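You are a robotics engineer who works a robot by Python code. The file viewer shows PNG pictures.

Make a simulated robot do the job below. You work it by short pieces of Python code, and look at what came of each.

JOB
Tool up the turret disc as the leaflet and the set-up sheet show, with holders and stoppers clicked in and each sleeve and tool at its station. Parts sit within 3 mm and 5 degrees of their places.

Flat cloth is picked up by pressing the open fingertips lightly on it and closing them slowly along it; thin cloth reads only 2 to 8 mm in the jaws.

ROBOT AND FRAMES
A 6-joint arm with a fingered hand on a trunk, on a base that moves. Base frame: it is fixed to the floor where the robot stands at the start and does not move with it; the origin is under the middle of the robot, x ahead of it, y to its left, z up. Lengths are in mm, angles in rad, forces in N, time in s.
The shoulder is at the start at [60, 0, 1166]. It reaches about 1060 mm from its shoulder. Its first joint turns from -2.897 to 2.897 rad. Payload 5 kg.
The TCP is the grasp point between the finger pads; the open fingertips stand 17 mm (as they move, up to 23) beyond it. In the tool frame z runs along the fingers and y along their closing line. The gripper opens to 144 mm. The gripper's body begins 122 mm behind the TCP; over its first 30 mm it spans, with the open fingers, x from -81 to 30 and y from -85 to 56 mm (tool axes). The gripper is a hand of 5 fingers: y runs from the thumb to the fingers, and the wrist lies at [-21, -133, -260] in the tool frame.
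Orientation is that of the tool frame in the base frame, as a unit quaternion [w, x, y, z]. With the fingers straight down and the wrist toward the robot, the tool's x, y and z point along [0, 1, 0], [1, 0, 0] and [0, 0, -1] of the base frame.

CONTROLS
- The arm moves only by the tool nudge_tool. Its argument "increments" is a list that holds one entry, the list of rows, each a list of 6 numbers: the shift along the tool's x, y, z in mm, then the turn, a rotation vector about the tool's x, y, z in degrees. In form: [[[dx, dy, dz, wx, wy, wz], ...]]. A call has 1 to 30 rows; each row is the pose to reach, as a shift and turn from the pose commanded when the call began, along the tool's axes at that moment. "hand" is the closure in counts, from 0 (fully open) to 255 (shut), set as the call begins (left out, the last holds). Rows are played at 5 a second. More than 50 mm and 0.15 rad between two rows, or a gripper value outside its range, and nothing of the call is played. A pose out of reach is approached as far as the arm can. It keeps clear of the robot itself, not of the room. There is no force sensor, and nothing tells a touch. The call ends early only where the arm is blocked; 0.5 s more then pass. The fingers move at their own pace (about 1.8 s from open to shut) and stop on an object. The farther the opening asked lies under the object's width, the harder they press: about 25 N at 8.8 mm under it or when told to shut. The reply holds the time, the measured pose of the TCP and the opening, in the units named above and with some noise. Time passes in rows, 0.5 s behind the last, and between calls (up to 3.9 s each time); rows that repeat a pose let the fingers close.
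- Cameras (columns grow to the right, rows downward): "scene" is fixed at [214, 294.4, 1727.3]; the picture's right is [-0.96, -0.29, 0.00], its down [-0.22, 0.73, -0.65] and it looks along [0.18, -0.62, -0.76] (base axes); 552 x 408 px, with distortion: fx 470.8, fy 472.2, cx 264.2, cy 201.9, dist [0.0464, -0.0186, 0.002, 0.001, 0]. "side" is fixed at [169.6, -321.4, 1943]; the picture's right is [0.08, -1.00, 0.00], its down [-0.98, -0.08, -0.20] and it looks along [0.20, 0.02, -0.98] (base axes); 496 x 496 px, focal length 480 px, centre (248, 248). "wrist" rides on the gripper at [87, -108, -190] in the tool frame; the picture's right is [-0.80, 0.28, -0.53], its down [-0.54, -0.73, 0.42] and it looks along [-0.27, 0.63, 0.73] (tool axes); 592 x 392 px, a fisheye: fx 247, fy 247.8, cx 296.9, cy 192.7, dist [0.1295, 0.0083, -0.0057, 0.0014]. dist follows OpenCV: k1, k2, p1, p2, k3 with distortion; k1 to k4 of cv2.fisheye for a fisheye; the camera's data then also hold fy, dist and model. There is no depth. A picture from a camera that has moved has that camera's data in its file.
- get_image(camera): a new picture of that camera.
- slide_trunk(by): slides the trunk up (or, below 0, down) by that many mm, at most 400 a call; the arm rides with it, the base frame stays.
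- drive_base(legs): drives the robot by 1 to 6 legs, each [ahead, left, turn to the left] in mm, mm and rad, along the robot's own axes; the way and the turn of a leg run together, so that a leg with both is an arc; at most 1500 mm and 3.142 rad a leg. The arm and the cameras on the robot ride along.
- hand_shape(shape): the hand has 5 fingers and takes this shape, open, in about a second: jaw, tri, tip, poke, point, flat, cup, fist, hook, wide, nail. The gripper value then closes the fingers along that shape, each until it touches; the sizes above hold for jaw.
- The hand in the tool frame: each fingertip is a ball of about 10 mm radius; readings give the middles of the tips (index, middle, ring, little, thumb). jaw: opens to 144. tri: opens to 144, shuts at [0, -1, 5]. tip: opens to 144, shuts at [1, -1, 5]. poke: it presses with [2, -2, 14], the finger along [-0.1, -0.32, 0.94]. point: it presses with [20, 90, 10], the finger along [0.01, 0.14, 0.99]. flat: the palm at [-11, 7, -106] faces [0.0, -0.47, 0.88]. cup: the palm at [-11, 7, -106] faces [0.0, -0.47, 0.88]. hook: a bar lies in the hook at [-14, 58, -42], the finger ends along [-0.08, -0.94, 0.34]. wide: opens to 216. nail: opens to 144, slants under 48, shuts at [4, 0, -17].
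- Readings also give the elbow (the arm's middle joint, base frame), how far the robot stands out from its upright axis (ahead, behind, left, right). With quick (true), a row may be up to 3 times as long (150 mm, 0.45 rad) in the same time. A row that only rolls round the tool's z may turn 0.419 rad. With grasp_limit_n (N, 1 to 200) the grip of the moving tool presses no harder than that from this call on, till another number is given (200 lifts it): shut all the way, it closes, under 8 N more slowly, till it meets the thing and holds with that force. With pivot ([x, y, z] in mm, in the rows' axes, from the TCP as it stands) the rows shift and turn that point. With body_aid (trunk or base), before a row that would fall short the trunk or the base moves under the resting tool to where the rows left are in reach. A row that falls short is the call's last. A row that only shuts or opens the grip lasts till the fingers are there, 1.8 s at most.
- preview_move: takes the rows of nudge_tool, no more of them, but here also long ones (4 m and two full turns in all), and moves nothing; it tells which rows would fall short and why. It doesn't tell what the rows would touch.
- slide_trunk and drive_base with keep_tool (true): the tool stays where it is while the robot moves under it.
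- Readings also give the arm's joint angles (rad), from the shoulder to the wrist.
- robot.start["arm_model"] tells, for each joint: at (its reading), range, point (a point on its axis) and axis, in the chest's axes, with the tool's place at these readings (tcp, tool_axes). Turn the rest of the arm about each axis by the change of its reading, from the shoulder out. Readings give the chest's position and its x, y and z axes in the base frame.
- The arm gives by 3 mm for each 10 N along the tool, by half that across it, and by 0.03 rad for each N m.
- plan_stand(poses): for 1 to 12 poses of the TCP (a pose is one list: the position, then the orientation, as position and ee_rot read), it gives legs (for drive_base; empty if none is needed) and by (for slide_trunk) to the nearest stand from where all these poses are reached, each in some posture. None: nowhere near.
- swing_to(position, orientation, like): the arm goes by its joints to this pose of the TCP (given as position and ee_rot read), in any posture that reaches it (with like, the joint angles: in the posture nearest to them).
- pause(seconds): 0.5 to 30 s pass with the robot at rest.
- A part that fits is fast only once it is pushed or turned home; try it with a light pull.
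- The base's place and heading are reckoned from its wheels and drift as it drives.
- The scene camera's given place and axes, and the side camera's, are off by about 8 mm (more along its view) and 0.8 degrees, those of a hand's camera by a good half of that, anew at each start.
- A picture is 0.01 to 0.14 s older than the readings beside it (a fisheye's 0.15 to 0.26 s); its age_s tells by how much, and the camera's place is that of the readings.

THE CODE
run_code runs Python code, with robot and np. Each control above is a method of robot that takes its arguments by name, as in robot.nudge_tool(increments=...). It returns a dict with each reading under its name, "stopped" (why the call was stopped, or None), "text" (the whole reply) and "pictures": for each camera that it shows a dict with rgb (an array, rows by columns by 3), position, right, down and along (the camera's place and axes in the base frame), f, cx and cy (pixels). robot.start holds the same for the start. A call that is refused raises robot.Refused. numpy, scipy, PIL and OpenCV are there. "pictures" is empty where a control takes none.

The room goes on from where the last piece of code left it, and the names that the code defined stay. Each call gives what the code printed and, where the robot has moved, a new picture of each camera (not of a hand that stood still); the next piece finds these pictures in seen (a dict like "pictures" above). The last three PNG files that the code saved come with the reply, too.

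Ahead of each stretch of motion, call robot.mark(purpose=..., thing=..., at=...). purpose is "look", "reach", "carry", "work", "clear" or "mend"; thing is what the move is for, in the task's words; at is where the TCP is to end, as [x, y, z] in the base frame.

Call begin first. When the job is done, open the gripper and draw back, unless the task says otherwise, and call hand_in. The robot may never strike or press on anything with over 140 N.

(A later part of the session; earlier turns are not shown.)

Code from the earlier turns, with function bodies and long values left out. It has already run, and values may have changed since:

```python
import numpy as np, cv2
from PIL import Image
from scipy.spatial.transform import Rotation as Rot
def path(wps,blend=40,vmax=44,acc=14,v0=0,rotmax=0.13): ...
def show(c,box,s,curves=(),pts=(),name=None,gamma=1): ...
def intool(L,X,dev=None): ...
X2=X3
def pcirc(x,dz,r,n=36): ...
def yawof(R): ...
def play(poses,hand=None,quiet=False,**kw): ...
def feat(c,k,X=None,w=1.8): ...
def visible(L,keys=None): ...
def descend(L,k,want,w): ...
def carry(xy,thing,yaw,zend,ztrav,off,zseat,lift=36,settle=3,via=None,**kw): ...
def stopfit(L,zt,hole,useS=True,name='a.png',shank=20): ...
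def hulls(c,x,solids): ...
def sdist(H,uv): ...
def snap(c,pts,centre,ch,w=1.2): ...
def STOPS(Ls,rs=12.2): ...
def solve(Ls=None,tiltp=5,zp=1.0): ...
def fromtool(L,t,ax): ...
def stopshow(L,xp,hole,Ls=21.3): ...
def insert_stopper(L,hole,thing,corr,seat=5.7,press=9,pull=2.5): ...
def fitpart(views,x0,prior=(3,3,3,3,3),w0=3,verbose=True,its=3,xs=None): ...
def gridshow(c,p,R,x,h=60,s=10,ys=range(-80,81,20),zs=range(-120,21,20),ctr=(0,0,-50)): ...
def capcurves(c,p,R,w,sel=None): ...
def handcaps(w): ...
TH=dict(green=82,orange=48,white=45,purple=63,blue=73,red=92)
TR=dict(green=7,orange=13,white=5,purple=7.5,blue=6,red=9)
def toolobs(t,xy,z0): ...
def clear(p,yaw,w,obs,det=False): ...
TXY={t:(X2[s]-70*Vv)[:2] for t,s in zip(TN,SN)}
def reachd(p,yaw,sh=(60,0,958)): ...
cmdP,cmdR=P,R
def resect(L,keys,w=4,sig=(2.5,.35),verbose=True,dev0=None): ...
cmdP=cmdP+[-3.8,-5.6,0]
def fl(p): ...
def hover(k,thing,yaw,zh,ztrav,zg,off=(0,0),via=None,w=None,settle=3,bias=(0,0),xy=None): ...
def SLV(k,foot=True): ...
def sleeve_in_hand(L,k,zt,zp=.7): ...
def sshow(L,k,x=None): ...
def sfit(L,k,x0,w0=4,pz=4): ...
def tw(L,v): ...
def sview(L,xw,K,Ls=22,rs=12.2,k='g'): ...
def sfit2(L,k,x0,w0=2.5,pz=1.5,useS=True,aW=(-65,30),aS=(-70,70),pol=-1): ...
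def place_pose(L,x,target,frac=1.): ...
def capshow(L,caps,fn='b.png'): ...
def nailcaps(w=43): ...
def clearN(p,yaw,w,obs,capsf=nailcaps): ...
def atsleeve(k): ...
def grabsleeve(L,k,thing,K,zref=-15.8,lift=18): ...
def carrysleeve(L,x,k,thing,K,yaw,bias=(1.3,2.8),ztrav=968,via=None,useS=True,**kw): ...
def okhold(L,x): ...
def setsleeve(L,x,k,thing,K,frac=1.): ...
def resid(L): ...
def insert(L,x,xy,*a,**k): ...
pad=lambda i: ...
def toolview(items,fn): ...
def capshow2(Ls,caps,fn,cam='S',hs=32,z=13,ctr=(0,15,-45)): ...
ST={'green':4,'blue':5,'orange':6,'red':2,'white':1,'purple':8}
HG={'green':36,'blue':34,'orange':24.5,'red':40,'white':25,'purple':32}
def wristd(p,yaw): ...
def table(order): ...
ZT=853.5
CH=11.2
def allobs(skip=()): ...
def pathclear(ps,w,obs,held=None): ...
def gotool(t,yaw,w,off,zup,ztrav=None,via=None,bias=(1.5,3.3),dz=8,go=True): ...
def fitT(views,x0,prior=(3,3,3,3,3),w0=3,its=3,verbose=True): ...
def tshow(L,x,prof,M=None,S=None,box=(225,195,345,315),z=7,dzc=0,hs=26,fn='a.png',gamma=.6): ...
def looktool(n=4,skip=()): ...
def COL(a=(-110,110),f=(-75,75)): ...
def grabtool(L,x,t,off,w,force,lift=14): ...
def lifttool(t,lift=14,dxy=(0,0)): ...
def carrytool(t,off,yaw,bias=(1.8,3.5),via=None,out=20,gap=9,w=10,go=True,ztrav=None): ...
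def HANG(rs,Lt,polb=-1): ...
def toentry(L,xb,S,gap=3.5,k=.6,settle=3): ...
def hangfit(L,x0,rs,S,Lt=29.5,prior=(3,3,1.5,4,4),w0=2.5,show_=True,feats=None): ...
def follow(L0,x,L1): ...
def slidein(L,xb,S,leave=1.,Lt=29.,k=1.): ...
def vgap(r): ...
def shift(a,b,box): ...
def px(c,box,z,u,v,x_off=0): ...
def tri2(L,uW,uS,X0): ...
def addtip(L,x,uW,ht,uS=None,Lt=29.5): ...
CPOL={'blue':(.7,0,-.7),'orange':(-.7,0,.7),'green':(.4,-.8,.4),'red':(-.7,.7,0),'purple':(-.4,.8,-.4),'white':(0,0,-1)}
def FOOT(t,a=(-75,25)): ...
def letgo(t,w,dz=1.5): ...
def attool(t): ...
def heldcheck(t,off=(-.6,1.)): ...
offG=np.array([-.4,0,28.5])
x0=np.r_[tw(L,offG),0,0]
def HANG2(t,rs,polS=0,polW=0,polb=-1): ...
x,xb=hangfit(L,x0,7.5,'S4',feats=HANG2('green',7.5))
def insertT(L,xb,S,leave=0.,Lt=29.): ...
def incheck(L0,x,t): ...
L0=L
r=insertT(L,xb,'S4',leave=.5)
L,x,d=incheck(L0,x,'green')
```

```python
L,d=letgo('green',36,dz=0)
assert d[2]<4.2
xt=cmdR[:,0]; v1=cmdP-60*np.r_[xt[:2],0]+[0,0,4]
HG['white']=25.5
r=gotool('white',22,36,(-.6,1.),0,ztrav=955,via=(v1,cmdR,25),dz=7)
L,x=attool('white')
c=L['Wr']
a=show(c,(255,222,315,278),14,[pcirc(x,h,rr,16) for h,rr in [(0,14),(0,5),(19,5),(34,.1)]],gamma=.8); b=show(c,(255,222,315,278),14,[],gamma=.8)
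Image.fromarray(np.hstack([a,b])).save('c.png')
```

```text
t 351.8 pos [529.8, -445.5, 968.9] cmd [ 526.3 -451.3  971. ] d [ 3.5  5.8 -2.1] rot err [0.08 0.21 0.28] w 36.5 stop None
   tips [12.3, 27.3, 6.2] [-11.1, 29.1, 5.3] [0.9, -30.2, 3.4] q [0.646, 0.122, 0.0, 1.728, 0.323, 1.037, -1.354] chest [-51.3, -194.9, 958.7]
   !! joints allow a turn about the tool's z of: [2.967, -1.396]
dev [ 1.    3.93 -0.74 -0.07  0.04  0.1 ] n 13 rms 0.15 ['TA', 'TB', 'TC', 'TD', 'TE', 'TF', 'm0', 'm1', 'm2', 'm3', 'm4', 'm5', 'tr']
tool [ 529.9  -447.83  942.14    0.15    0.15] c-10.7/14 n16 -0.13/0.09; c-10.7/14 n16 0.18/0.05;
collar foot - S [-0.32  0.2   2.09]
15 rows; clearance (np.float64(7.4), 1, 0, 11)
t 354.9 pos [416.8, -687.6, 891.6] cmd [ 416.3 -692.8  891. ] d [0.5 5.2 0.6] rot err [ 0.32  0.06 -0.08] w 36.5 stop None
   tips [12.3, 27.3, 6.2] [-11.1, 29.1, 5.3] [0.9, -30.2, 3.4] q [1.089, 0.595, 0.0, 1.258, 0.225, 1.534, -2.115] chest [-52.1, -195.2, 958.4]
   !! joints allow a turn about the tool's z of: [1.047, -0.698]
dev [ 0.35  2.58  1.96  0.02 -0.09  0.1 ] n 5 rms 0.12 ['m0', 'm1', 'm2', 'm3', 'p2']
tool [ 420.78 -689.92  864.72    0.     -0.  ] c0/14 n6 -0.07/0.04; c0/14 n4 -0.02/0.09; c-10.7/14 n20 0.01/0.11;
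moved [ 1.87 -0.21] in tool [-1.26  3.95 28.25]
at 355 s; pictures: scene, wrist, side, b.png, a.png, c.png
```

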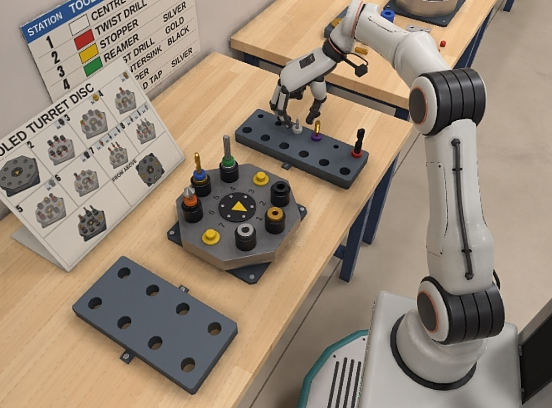

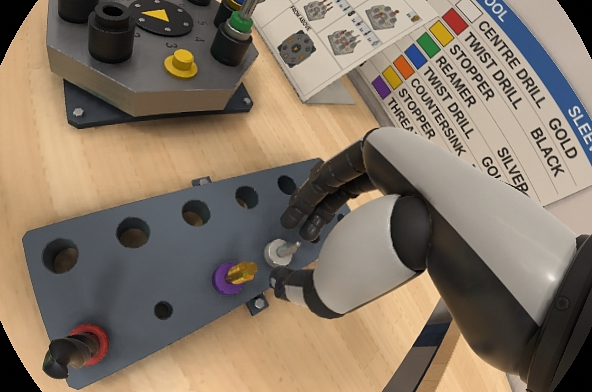

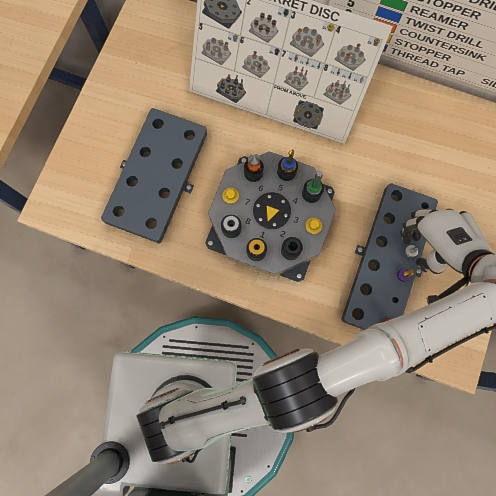

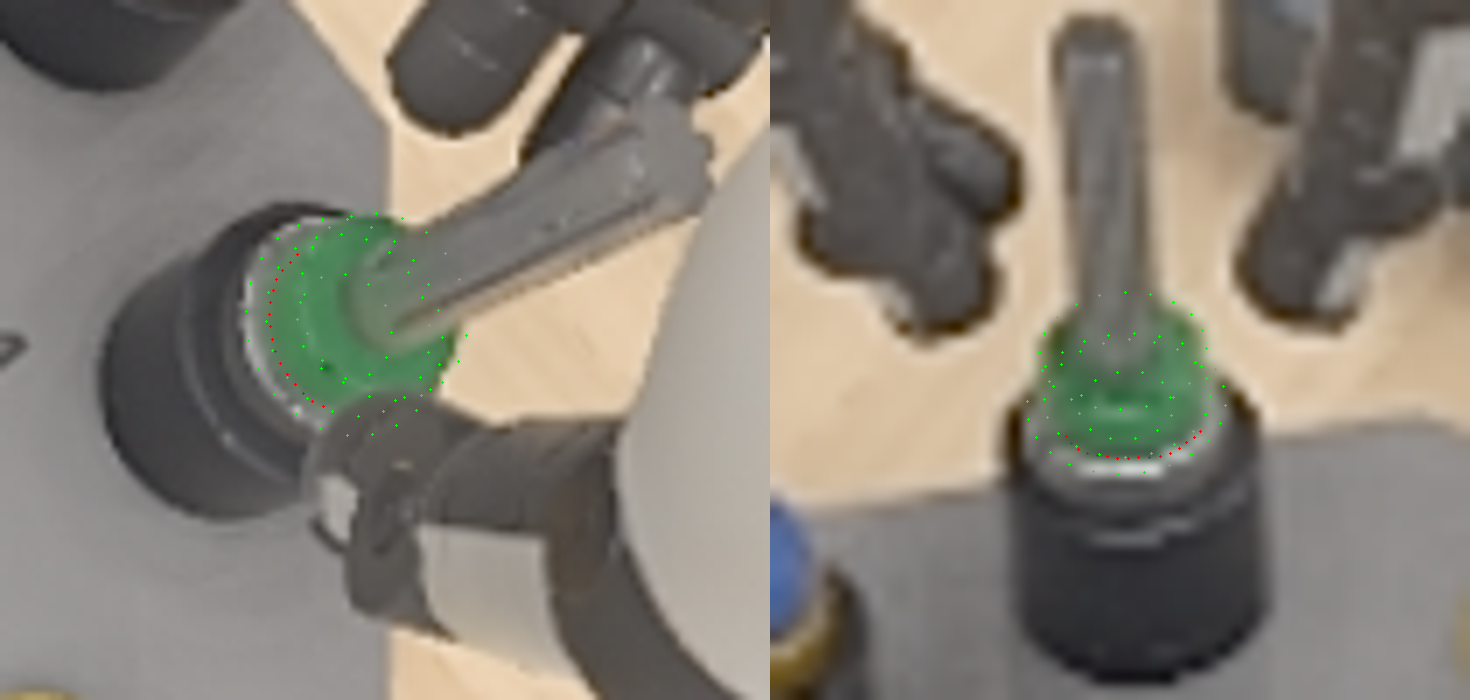

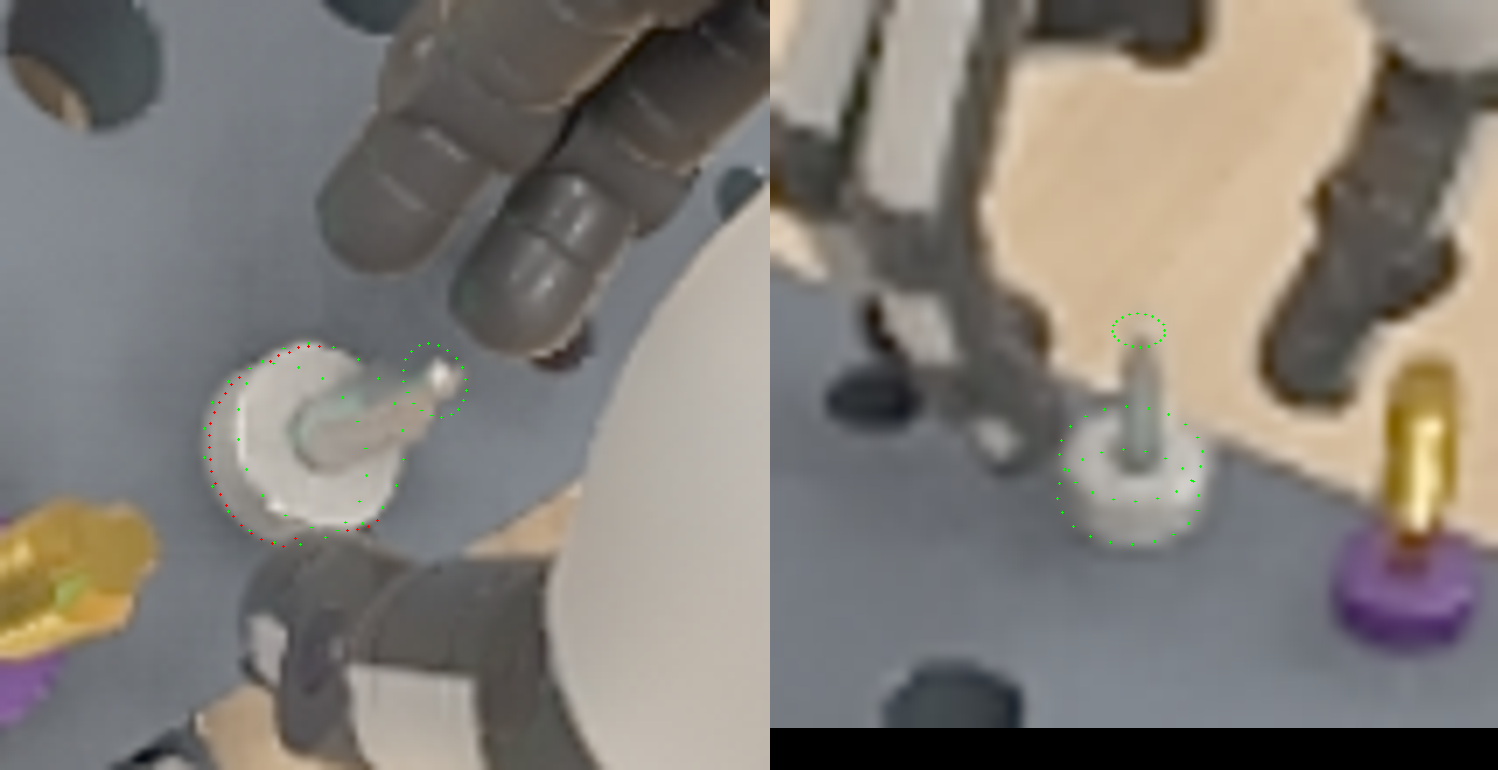

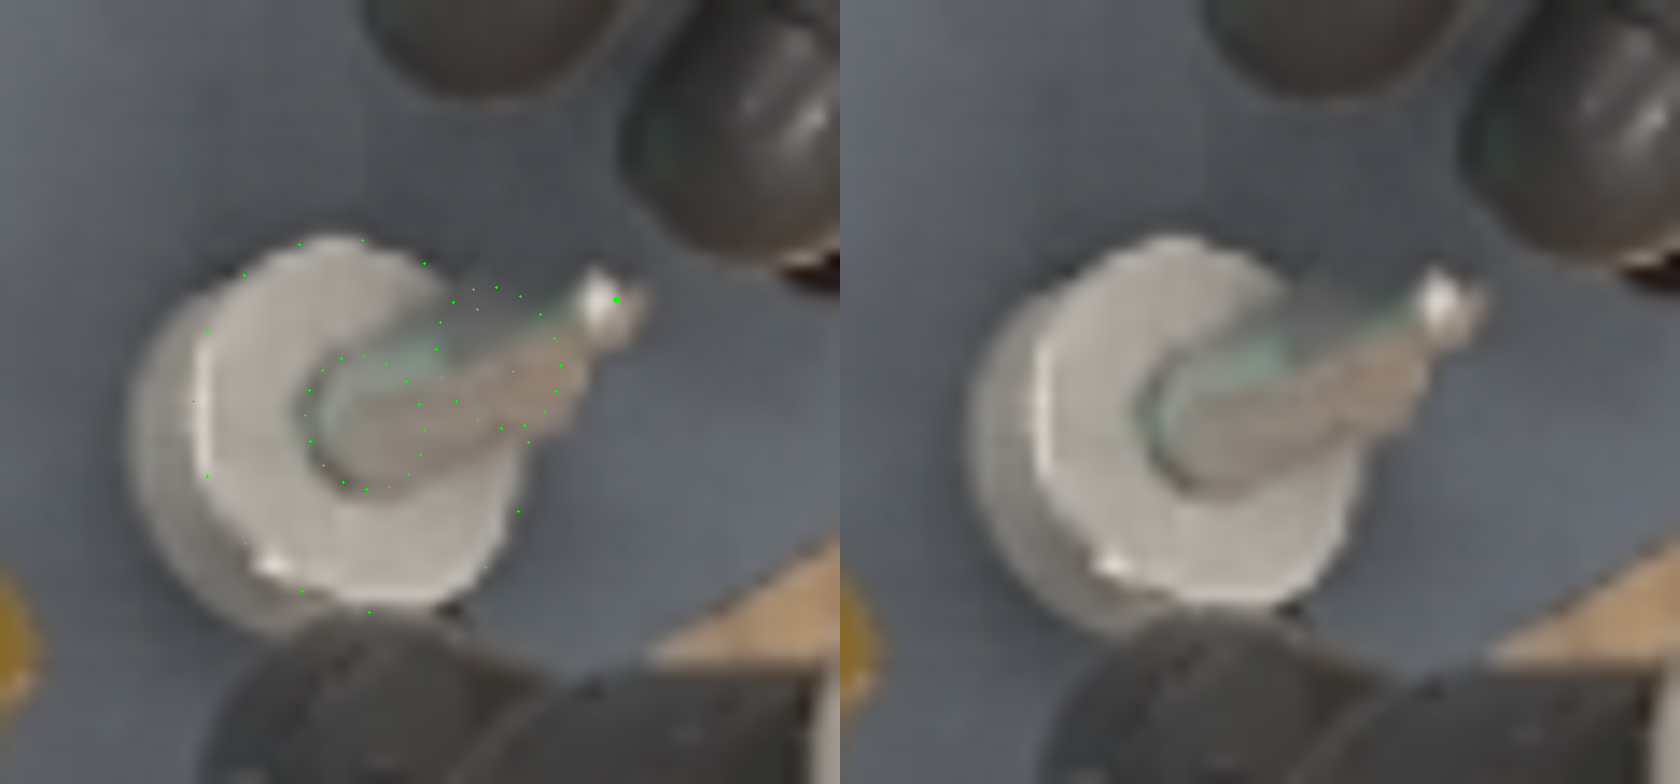

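```python
HG['white']=26.3; TXY['white']=x[:2].copy()
r=grabtool(L,x,'white',(-.6,1.6),20,4.5); vgap(r)
if r['gripper_width']>7: r=play([(cmdP.copy(),cmdR)]*3); vgap(r)
assert r['gripper_width']<7
r=lifttool('white'); vgap(r)
L,x=heldcheck('white')
```

```text
move [ 2.42  0.26 -8.15]
t 356.0 pos [420.6, -687.1, 883.9] cmd [ 418.7 -692.6  882.8] d [1.9 5.5 1.1] rot err [ 0.32  0.06 -0.08] w 21.4 stop None
   tips [11.9, 18.8, 5.1] [-12.3, 20.9, 4.9] [0.4, -20.4, 4.3] q [1.084, 0.602, 0.0, 1.267, 0.236, 1.515, -2.112] chest [-52.1, -195.2, 958.4]
   !! joints allow a turn about the tool's z of: [1.047, -0.698]
t 357.7 pos [420.3, -687.2, 884.3] cmd [ 418.7 -692.6  882.8] d [1.6 5.4 1.5] rot err [ 0.32  0.06 -0.08] w 0.1 stop None
   tips [11.2, 9.1, 6.3] [-11.6, 9.1, 6.1] [0.1, -13.9, 4.6] q [1.084, 0.602, 0.0, 1.267, 0.236, 1.515, -2.112] chest [-52.2, -195.2, 958.4]
   !! joints allow a turn about the tool's z of: [1.047, -0.698]
spread 22.8 R 14.3 thumb to line 23.0
t 359.0 pos [421.1, -686.4, 896.9] cmd [ 418.7 -692.6  896.8] d [2.4 6.2 0.1] rot err [ 0.22  0.13 -0.08] w 0.1 stop None
   tips [13.0, 7.7, 6.2] [-12.6, 8.3, 4.6] [0.1, -13.9, 4.6] q [1.082, 0.593, 0.0, 1.244, 0.218, 1.545, -2.103] chest [-52.1, -195.2, 958.4]
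   !! joints allow a turn about the tool's z of: [1.222, -0.698]
spread 25.6 R 14.7 thumb to line 21.9
dev [ 1.49  3.39  2.14  0.05 -0.06 -0.06] n 6 rms 0.06 ['m0', 'm1', 'm2', 'm3', 'm4', 'p2']
tool [ 421.75 -690.24  878.99    0.04   -0.05] c-10.7/14 n15 -0.04/0.04;
in tool [-1.58  1.05 20.  ] lifted 14.3
at 359 s; pictures: scene, wrist, side, a.png
```

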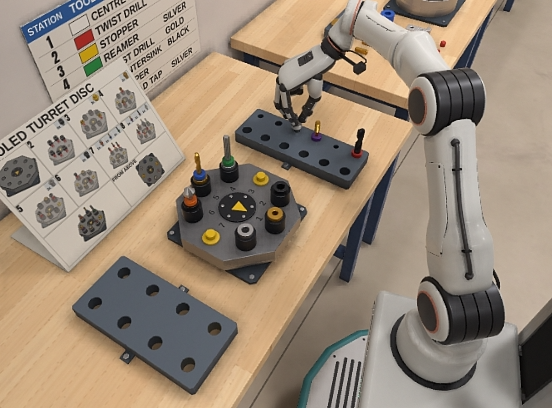

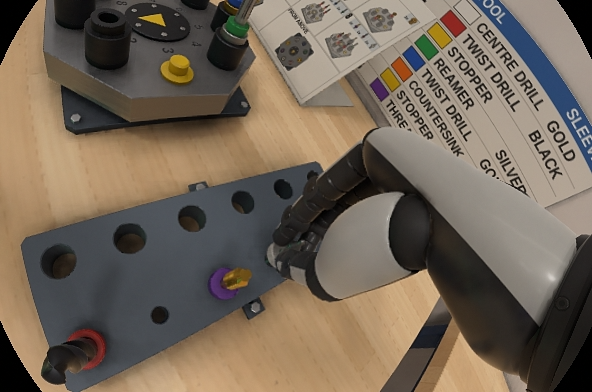

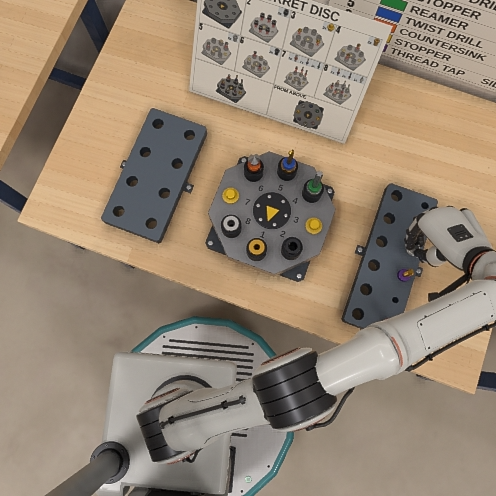

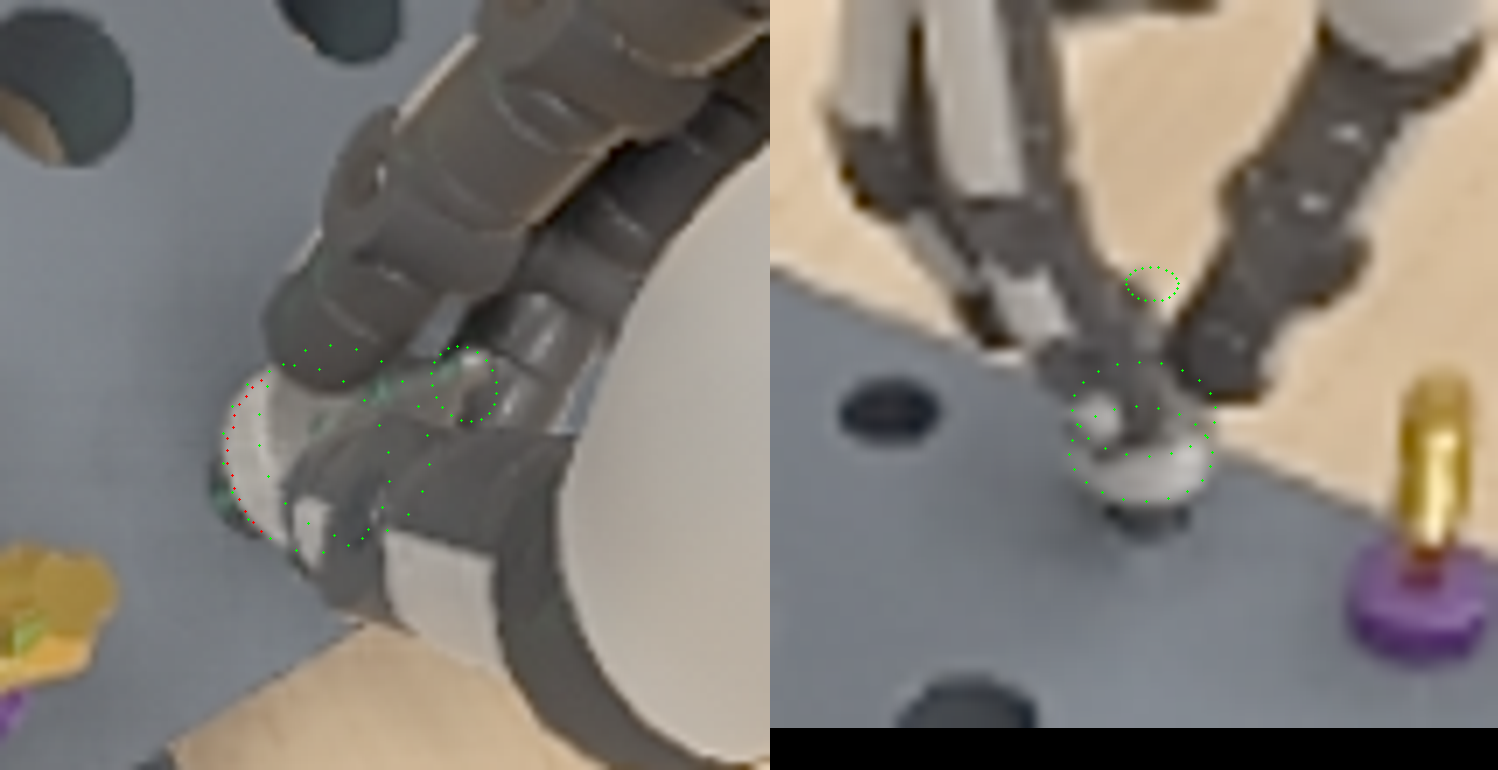

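```python
La=L
ps=path([(cmdP+[0,0,8],cmdR,2)]); r=play(ps+ps[-1:]*2); vgap(r)
L=looktool(3)
g=[cv2.cvtColor(np.clip(l['raw']['rgb'],0,255).astype(np.uint8),cv2.COLOR_RGB2GRAY) for l in (La,L)]
sh={nm:shift(g[0],g[1],box) for nm,box in dict(index=(275,228,294,243),thumb=(278,254,300,272),tip=(296,239,308,251),collar=(268,246,278,262)).items()}; print(sh)
Image.fromarray(np.hstack([show(l['Wr'],(255,215,335,285),10,[],gamma=.6) for l in (La,L)])).save('b.png')
assert max(np.abs(sh[k][0]).max() for k in ('tip','collar'))<.6
offW=np.array([-1.2,.8,19.5])
r=carrytool('white',offW,33,out=12,w=3,bias=(1.8,3.3)); vgap(r)
L=looktool(5)
x0=np.r_[tw(L,offW),0,0]
x,xb=hangfit(L,x0,6,'S1',feats=HANG2('white',6,polS=0,polW=(0,0,-1),polb=(0,0,-1)))
tshow(L,x,[(34,.1)],box=(215,205,335,305),z=8,dzc=-5,hs=28,fn='b.png')
```

```text
t 360.5 pos [421.7, -686.7, 903.7] cmd [ 418.7 -692.6  904.8] d [ 3.   5.9 -1.1] rot err [ 0.32  0.06 -0.08] w 0.1 stop None
   tips [13.0, 7.7, 6.2] [-12.6, 8.3, 4.6] [0.1, -13.9, 4.6] q [1.082, 0.588, 0.0, 1.236, 0.211, 1.557, -2.1] chest [-52.1, -195.2, 958.4]
   !! joints allow a turn about the tool's z of: [1.222, -0.698]
spread 25.6 R 14.7 thumb to line 21.9
dev [ 2.13  3.83  0.96  0.02 -0.03  0.04] n 7 rms 0.11 ['m0', 'm1', 'm2', 'm3', 'm4', 'm5', 'p2']
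{'index': (array([0., 0.]), 0.99), 'thumb': (array([0., 0.]), 1.0), 'tip': (array([ 0.  , -0.12]), 0.98), 'collar': (array([0.  , 0.12]), 0.99)}
18 rows; clearance ((np.float64(26.7), 0, 12, 3), (np.float64(8.3), 17, 10))
t 364.2 pos [383.1, -326.8, 996.4] cmd [ 379.  -334.9  998. ] d [ 4.1  8.1 -1.6] rot err [ 0.3  -0.16  0.03] w 0.1 stop None
   tips [13.0, 7.7, 6.2] [-12.6, 8.3, 4.6] [0.1, -13.9, 4.6] q [0.684, -0.262, 0.0, 2.056, 0.257, 1.431, -1.873] chest [-52.5, -193.6, 957.9]
   !! joints allow a turn about the tool's z of: [0.349, -1.047]
spread 25.6 R 14.7 thumb to line 21.9
dev [ 2.37  5.68 -1.19 -0.01 -0.45  0.1 ] n 9 rms 0.14 ['TA', 'TB', 'TC', 'TD', 'TE', 'TF', 'p2', 'p8', 'tr']
tool [ 382.94 -330.11  978.38   -2.73    1.81] c-10.7/14 n15 -0.09/0.11; s-39.2/-1 n5 -0.05/0.04; s-39.2/1 n6 -0.08/0.18; c-40.7/6 n11 -0.07/0.12; c-10.7/14 n22 0.11/0.13; s-39.2/-1 n7 0.02/0.11; s-39.2/1 n9 0.34/0.19; c-40.7/6 n10 0.11/0.09;
bottom-S [-0.5   0.13  9.05] collar in tool [-1.5   0.69 18.45]
at 364 s; pictures: scene, wrist, side, a.png, b.png
```

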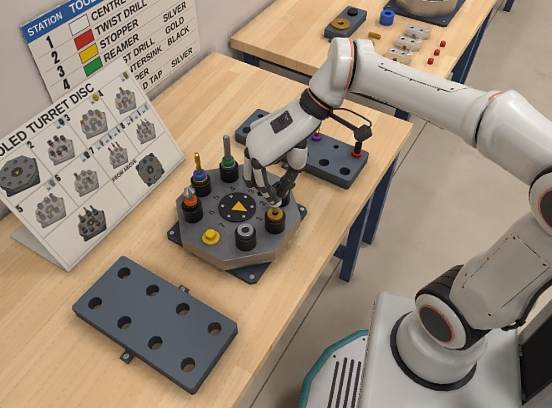

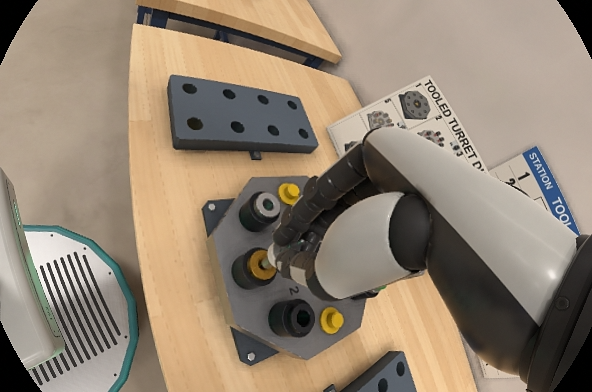

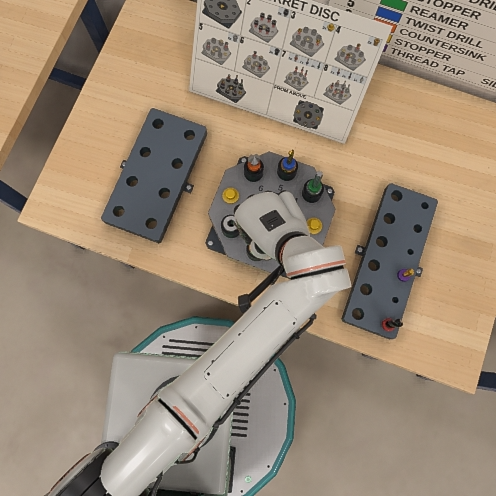

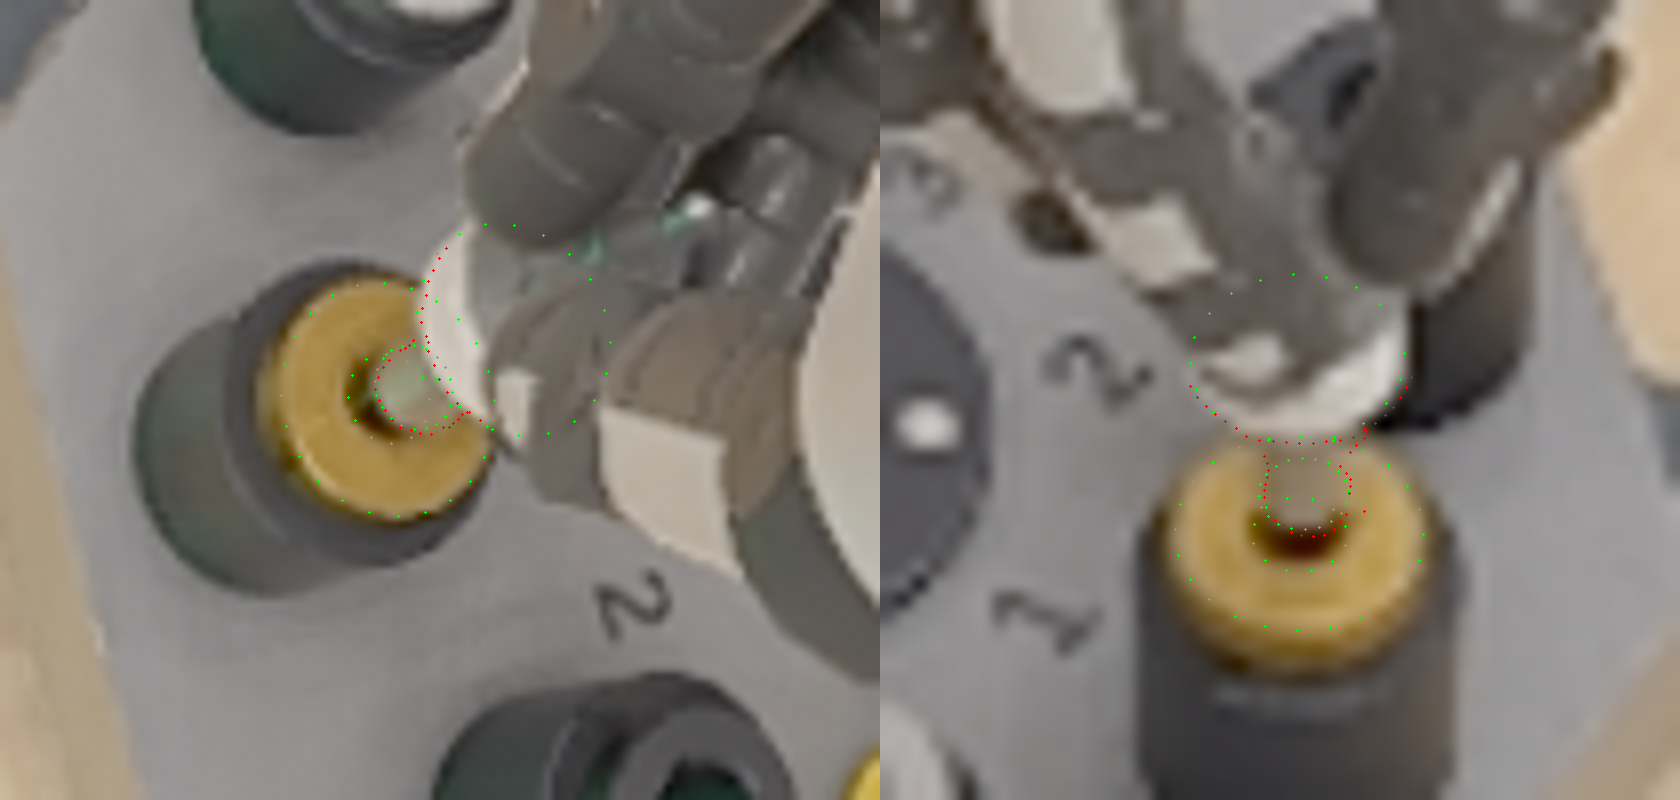

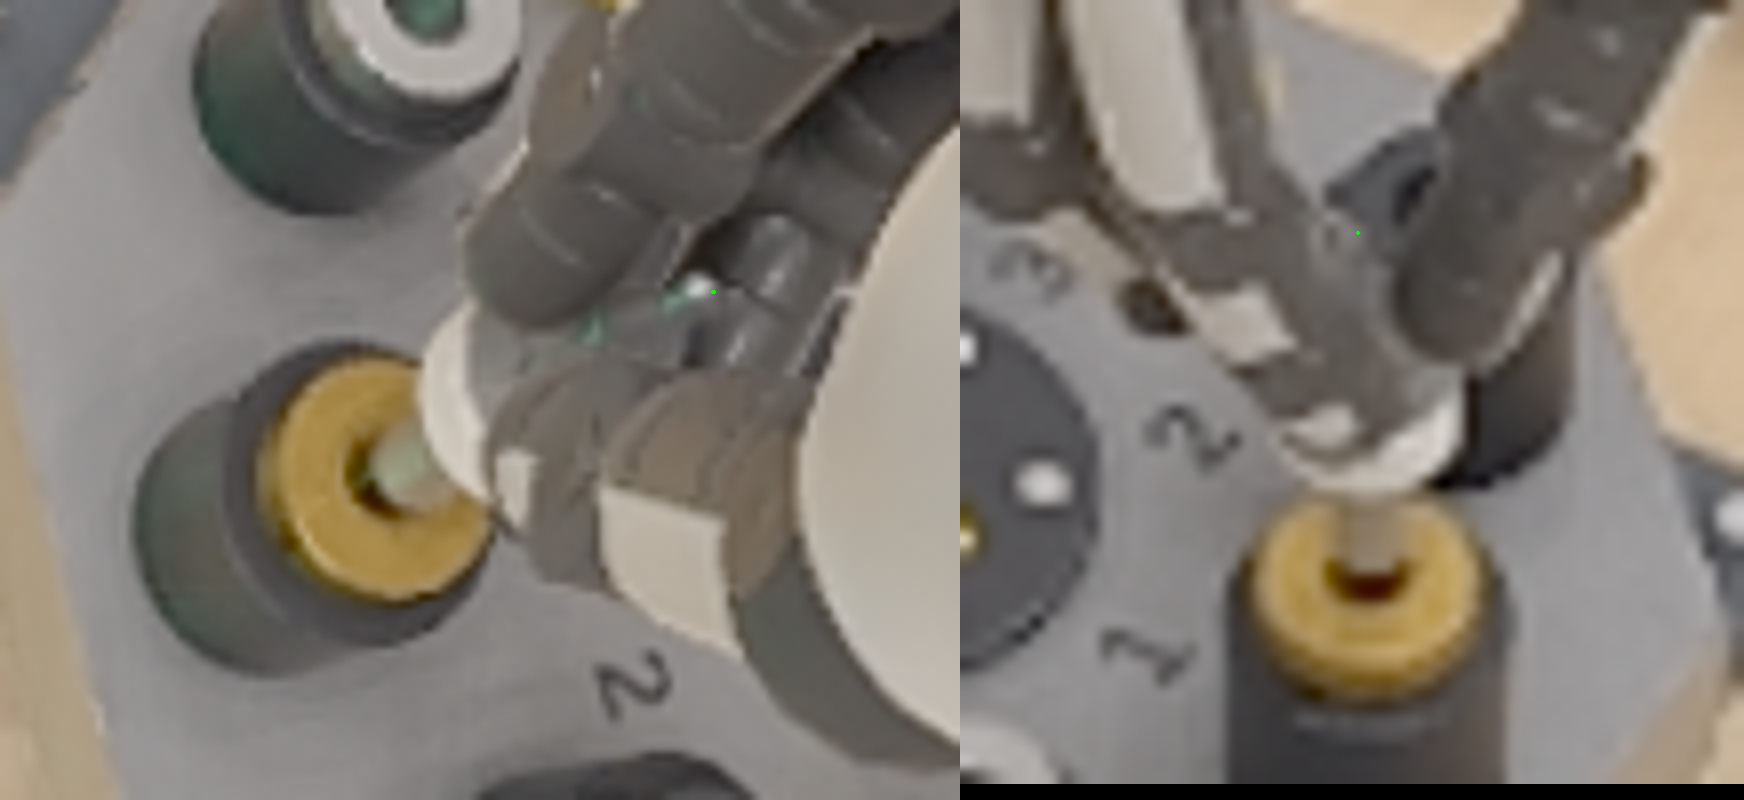

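```python
def toentry2(L,xb,S,gap=3.):
    e=.7*(L['dev'][:2]-np.array([1.6,3.4])); p1,R1=place_pose(L,xb,np.r_[X2[S][:2]+e,929.3+gap])
    print('hyst',e.round(2),'shift',(p1-cmdP).round(2),'turn',np.degrees(Rot.from_matrix(R1@cmdR.T).as_rotvec()).round(1))
    ps=path([(p1+[0,0,2],R1,5),(p1,R1,3)],blend=2); return play(ps+ps[-1:]*3)
L0=L; r=toentry2(L,xb,'S1')
L=looktool(4); xf=follow(L0,x,L); be=pcirc(xf,-CH-29.5,0,2)[0]-X2['S1']; print('expected bottom-S',be.round(2))
x,xb=hangfit(L,xf,6,'S1',feats=HANG2('white',6,polS=0,polW=(0,0,-1),polb=(0,0,-1)),prior=(2,2,1,1.5,1.5),w0=2)
Image.open('a.png').save('b.png')
assert np.linalg.norm((xb[:3]-X2['S1']-be)[:2])<1.2 and np.linalg.norm((xb[:3]-X2['S1'])[:2])<2.5
L0=L; r=slidein(L,xb,'S1',leave=.8)
L,x,d=incheck(L0,x,'white')
```

```text
hyst [0.54 1.59] shift [-0.83 -1.35 -5.41] turn [ 2.7 -1.8 -0. ]
t 365.9 pos [381.3, -331.6, 992.9] cmd [ 378.2 -336.3  992.6] d [3.1 4.7 0.3] rot err [-0.02  0.33  0.13] w 0.1 stop None
   tips [13.0, 7.7, 6.2] [-12.6, 8.3, 4.6] [0.1, -13.9, 4.6] q [0.73, -0.246, 0.0, 2.07, 0.302, 1.456, -1.941] chest [-52.5, -193.6, 957.9]
   !! joints allow a turn about the tool's z of: [0.349, -0.873]
dev [ 1.67  3.04 -0.24 -0.19  0.06  0.1 ] n 9 rms 0.20 ['TA', 'TB', 'TC', 'TD', 'TE', 'TF', 'p2', 'p8', 'tr']
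expected bottom-S [-0.7  -1.23  4.55]
tool [ 381.57 -333.1   974.24   -0.33   -0.09] c-10.7/14 n15 -0.01/0.07; s-39.2/-1 n5 0.03/0.05; s-39.2/1 n6 0.09/0.17; c-40.7/6 n11 -0.08/0.22; c-10.7/14 n22 0.03/0.07; s-39.2/-1 n9 0.01/0.11; s-39.2/1 n9 0.35/0.15; c-40.7/6 n11 0.26/0.06;
bottom-S [-0.52 -1.16  4.86] collar in tool [-1.2   0.59 18.14]
slide [0.52 1.16] -32.4
t 367.8 pos [380.9, -326.2, 962.2] cmd [ 378.7 -335.1  960.1] d [2.2 8.9 2.1] rot err [-0.17  0.28  0.23] w 0.1 stop None
   tips [13.0, 8.0, 4.9] [-12.6, 8.3, 4.6] [0.1, -13.9, 4.6] q [0.724, -0.234, 0.0, 2.136, 0.351, 1.379, -1.965] chest [-52.4, -193.7, 957.9]
   !! joints allow a turn about the tool's z of: [0.349, -1.047]
dev [ 1.16  3.98  1.28 -0.24  0.09  0.12] n 9 rms 0.19 ['TA', 'TB', 'TC', 'TD', 'TE', 'TF', 'p2', 'p8', 'tr']
tool [ 381.93 -331.34  943.31   -0.34   -0.06] c-10.7/14 n14 -0.04/0.03; c-10.7/14 n16 0.03/0.06;
collar foot - S [-0.21  0.77  3.43] slip [ 0.35 -0.33 -0.01]
at 368 s; pictures: scene, wrist, side, b.png, a.png
```

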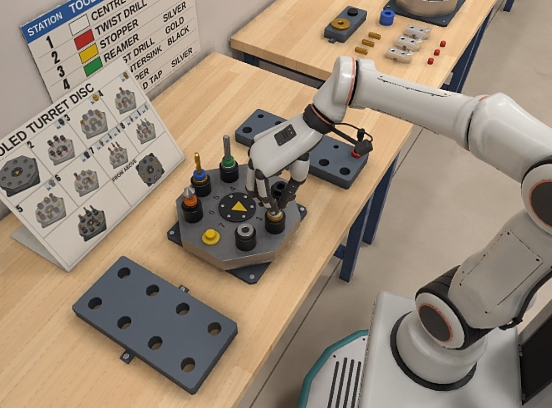

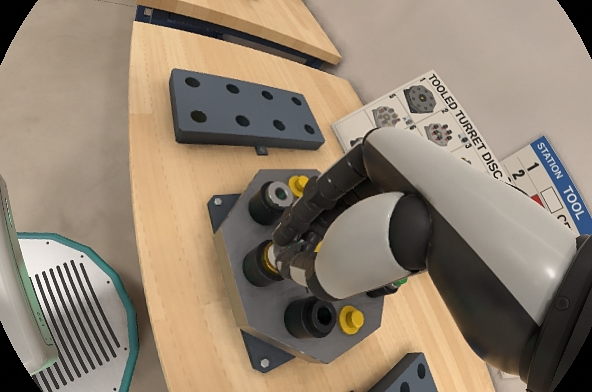

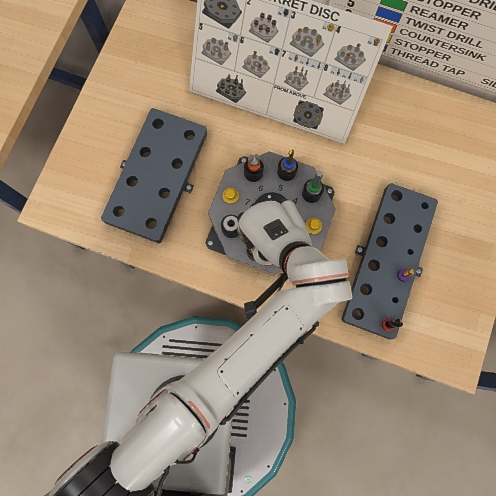

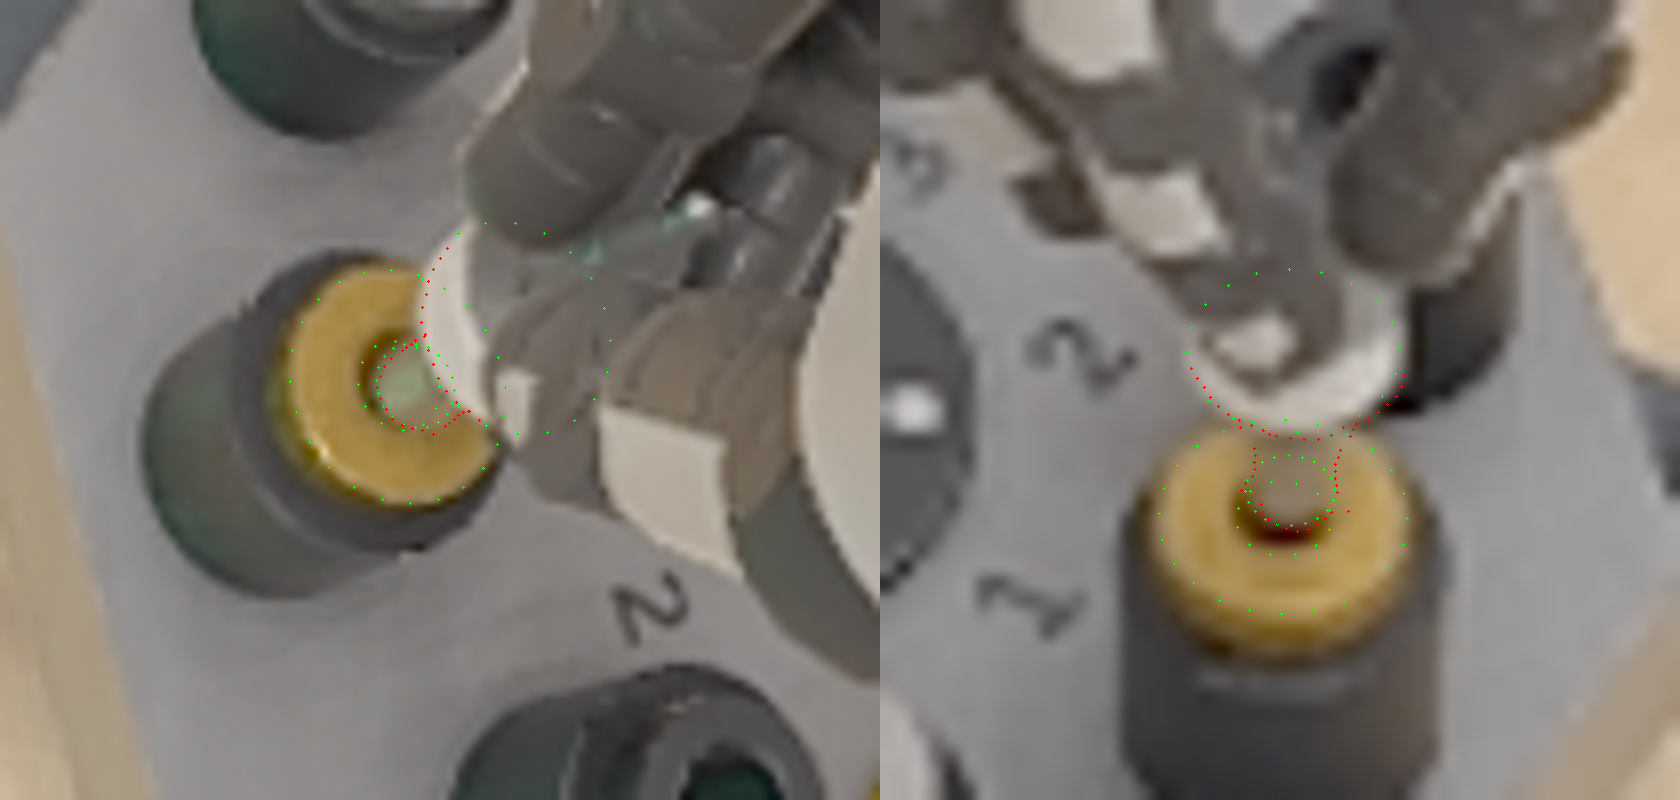

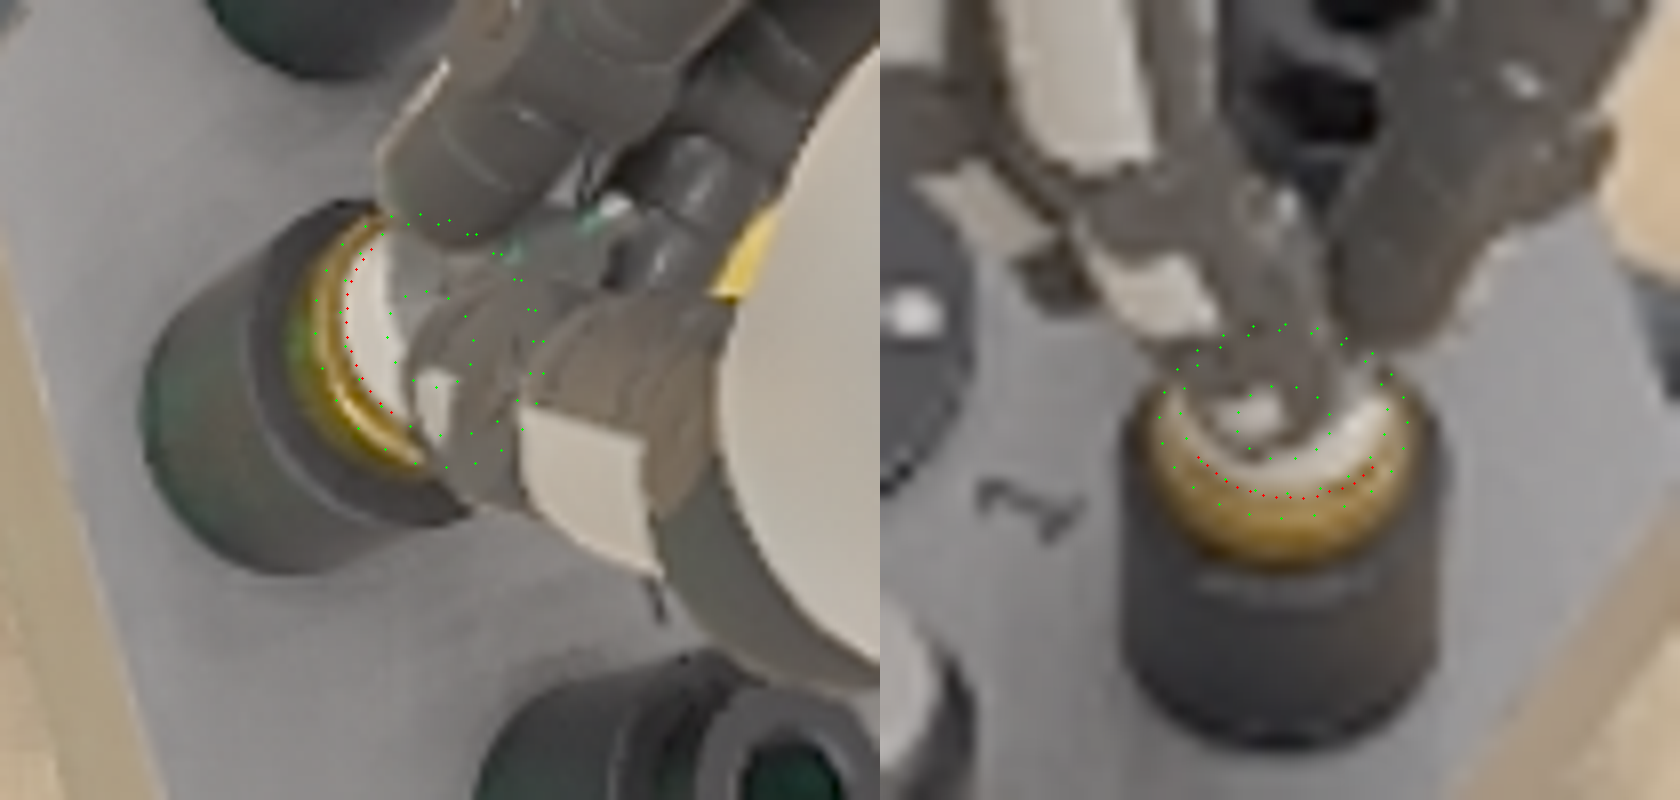

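```python
L,d=letgo('white',38,dz=.5)
assert d[2]<4.2
xt=cmdR[:,0]; v1=cmdP-38*np.r_[xt[:2],0]+[0,0,26]
r=gotool('red',30,38,(-.6,.8),0,ztrav=980,via=(v1,cmdR,25),dz=6)
L,x=attool('red')
```

```text
t 369.8 pos [381.7, -327.8, 961.3] cmd [ 378.7 -335.1  959.6] d [3.  7.3 1.7] rot err [-0.17  0.28  0.23] w 37.2 stop None
   tips [11.2, 29.9, 5.8] [-12.2, 29.6, 6.0] [0.5, -31.4, 5.2] q [0.726, -0.234, 0.0, 2.136, 0.351, 1.381, -1.967] chest [-52.5, -193.6, 957.9]
   !! joints allow a turn about the tool's z of: [0.349, -1.047]
dev [ 0.49  3.94  1.34 -0.24  0.09  0.1 ] n 9 rms 0.17 ['TA', 'TB', 'TC', 'TD', 'TE', 'TF', 'p2', 'p8', 'tr']
tool [ 381.81 -331.84  942.16    0.27    0.11] c-10.7/14 n16 -0.13/0.11; c-10.7/14 n16 0.14/0.07;
collar foot - S [-0.36  0.4   2.27]
17 rows; clearance (np.float64(8.7), 0, 0, 10)
t 373.9 pos [247.5, -639.2, 904.6] cmd [ 243.6 -645.2  904.5] d [3.9 6.  0.1] rot err [ 0.21  0.14 -0.  ] w 37.2 stop None
   tips [11.2, 29.9, 5.8] [-12.2, 29.6, 6.0] [0.5, -31.4, 5.2] q [1.319, 0.328, 0.0, 1.618, 0.099, 1.716, -2.532] chest [-53.2, -194.8, 957.5]
   !! joints allow a turn about the tool's z of: [1.396, -0.349]
dev [ 0.69  2.33  2.49 -0.05  0.04  0.01] n 6 rms 0.13 ['TB', 'm0', 'm1', 'm2', 'm5', 'p2']
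tool [ 246.25 -642.71  864.7    -0.01   -0.  ] c0/14 n6 -0.33/0.12; c-10.7/14 n20 0.02/0.11;
moved [ 0.11 -0.69] in tool [-0.81  1.78 42.29]
at 374 s; pictures: scene, wrist, side, b.png, a.png
```

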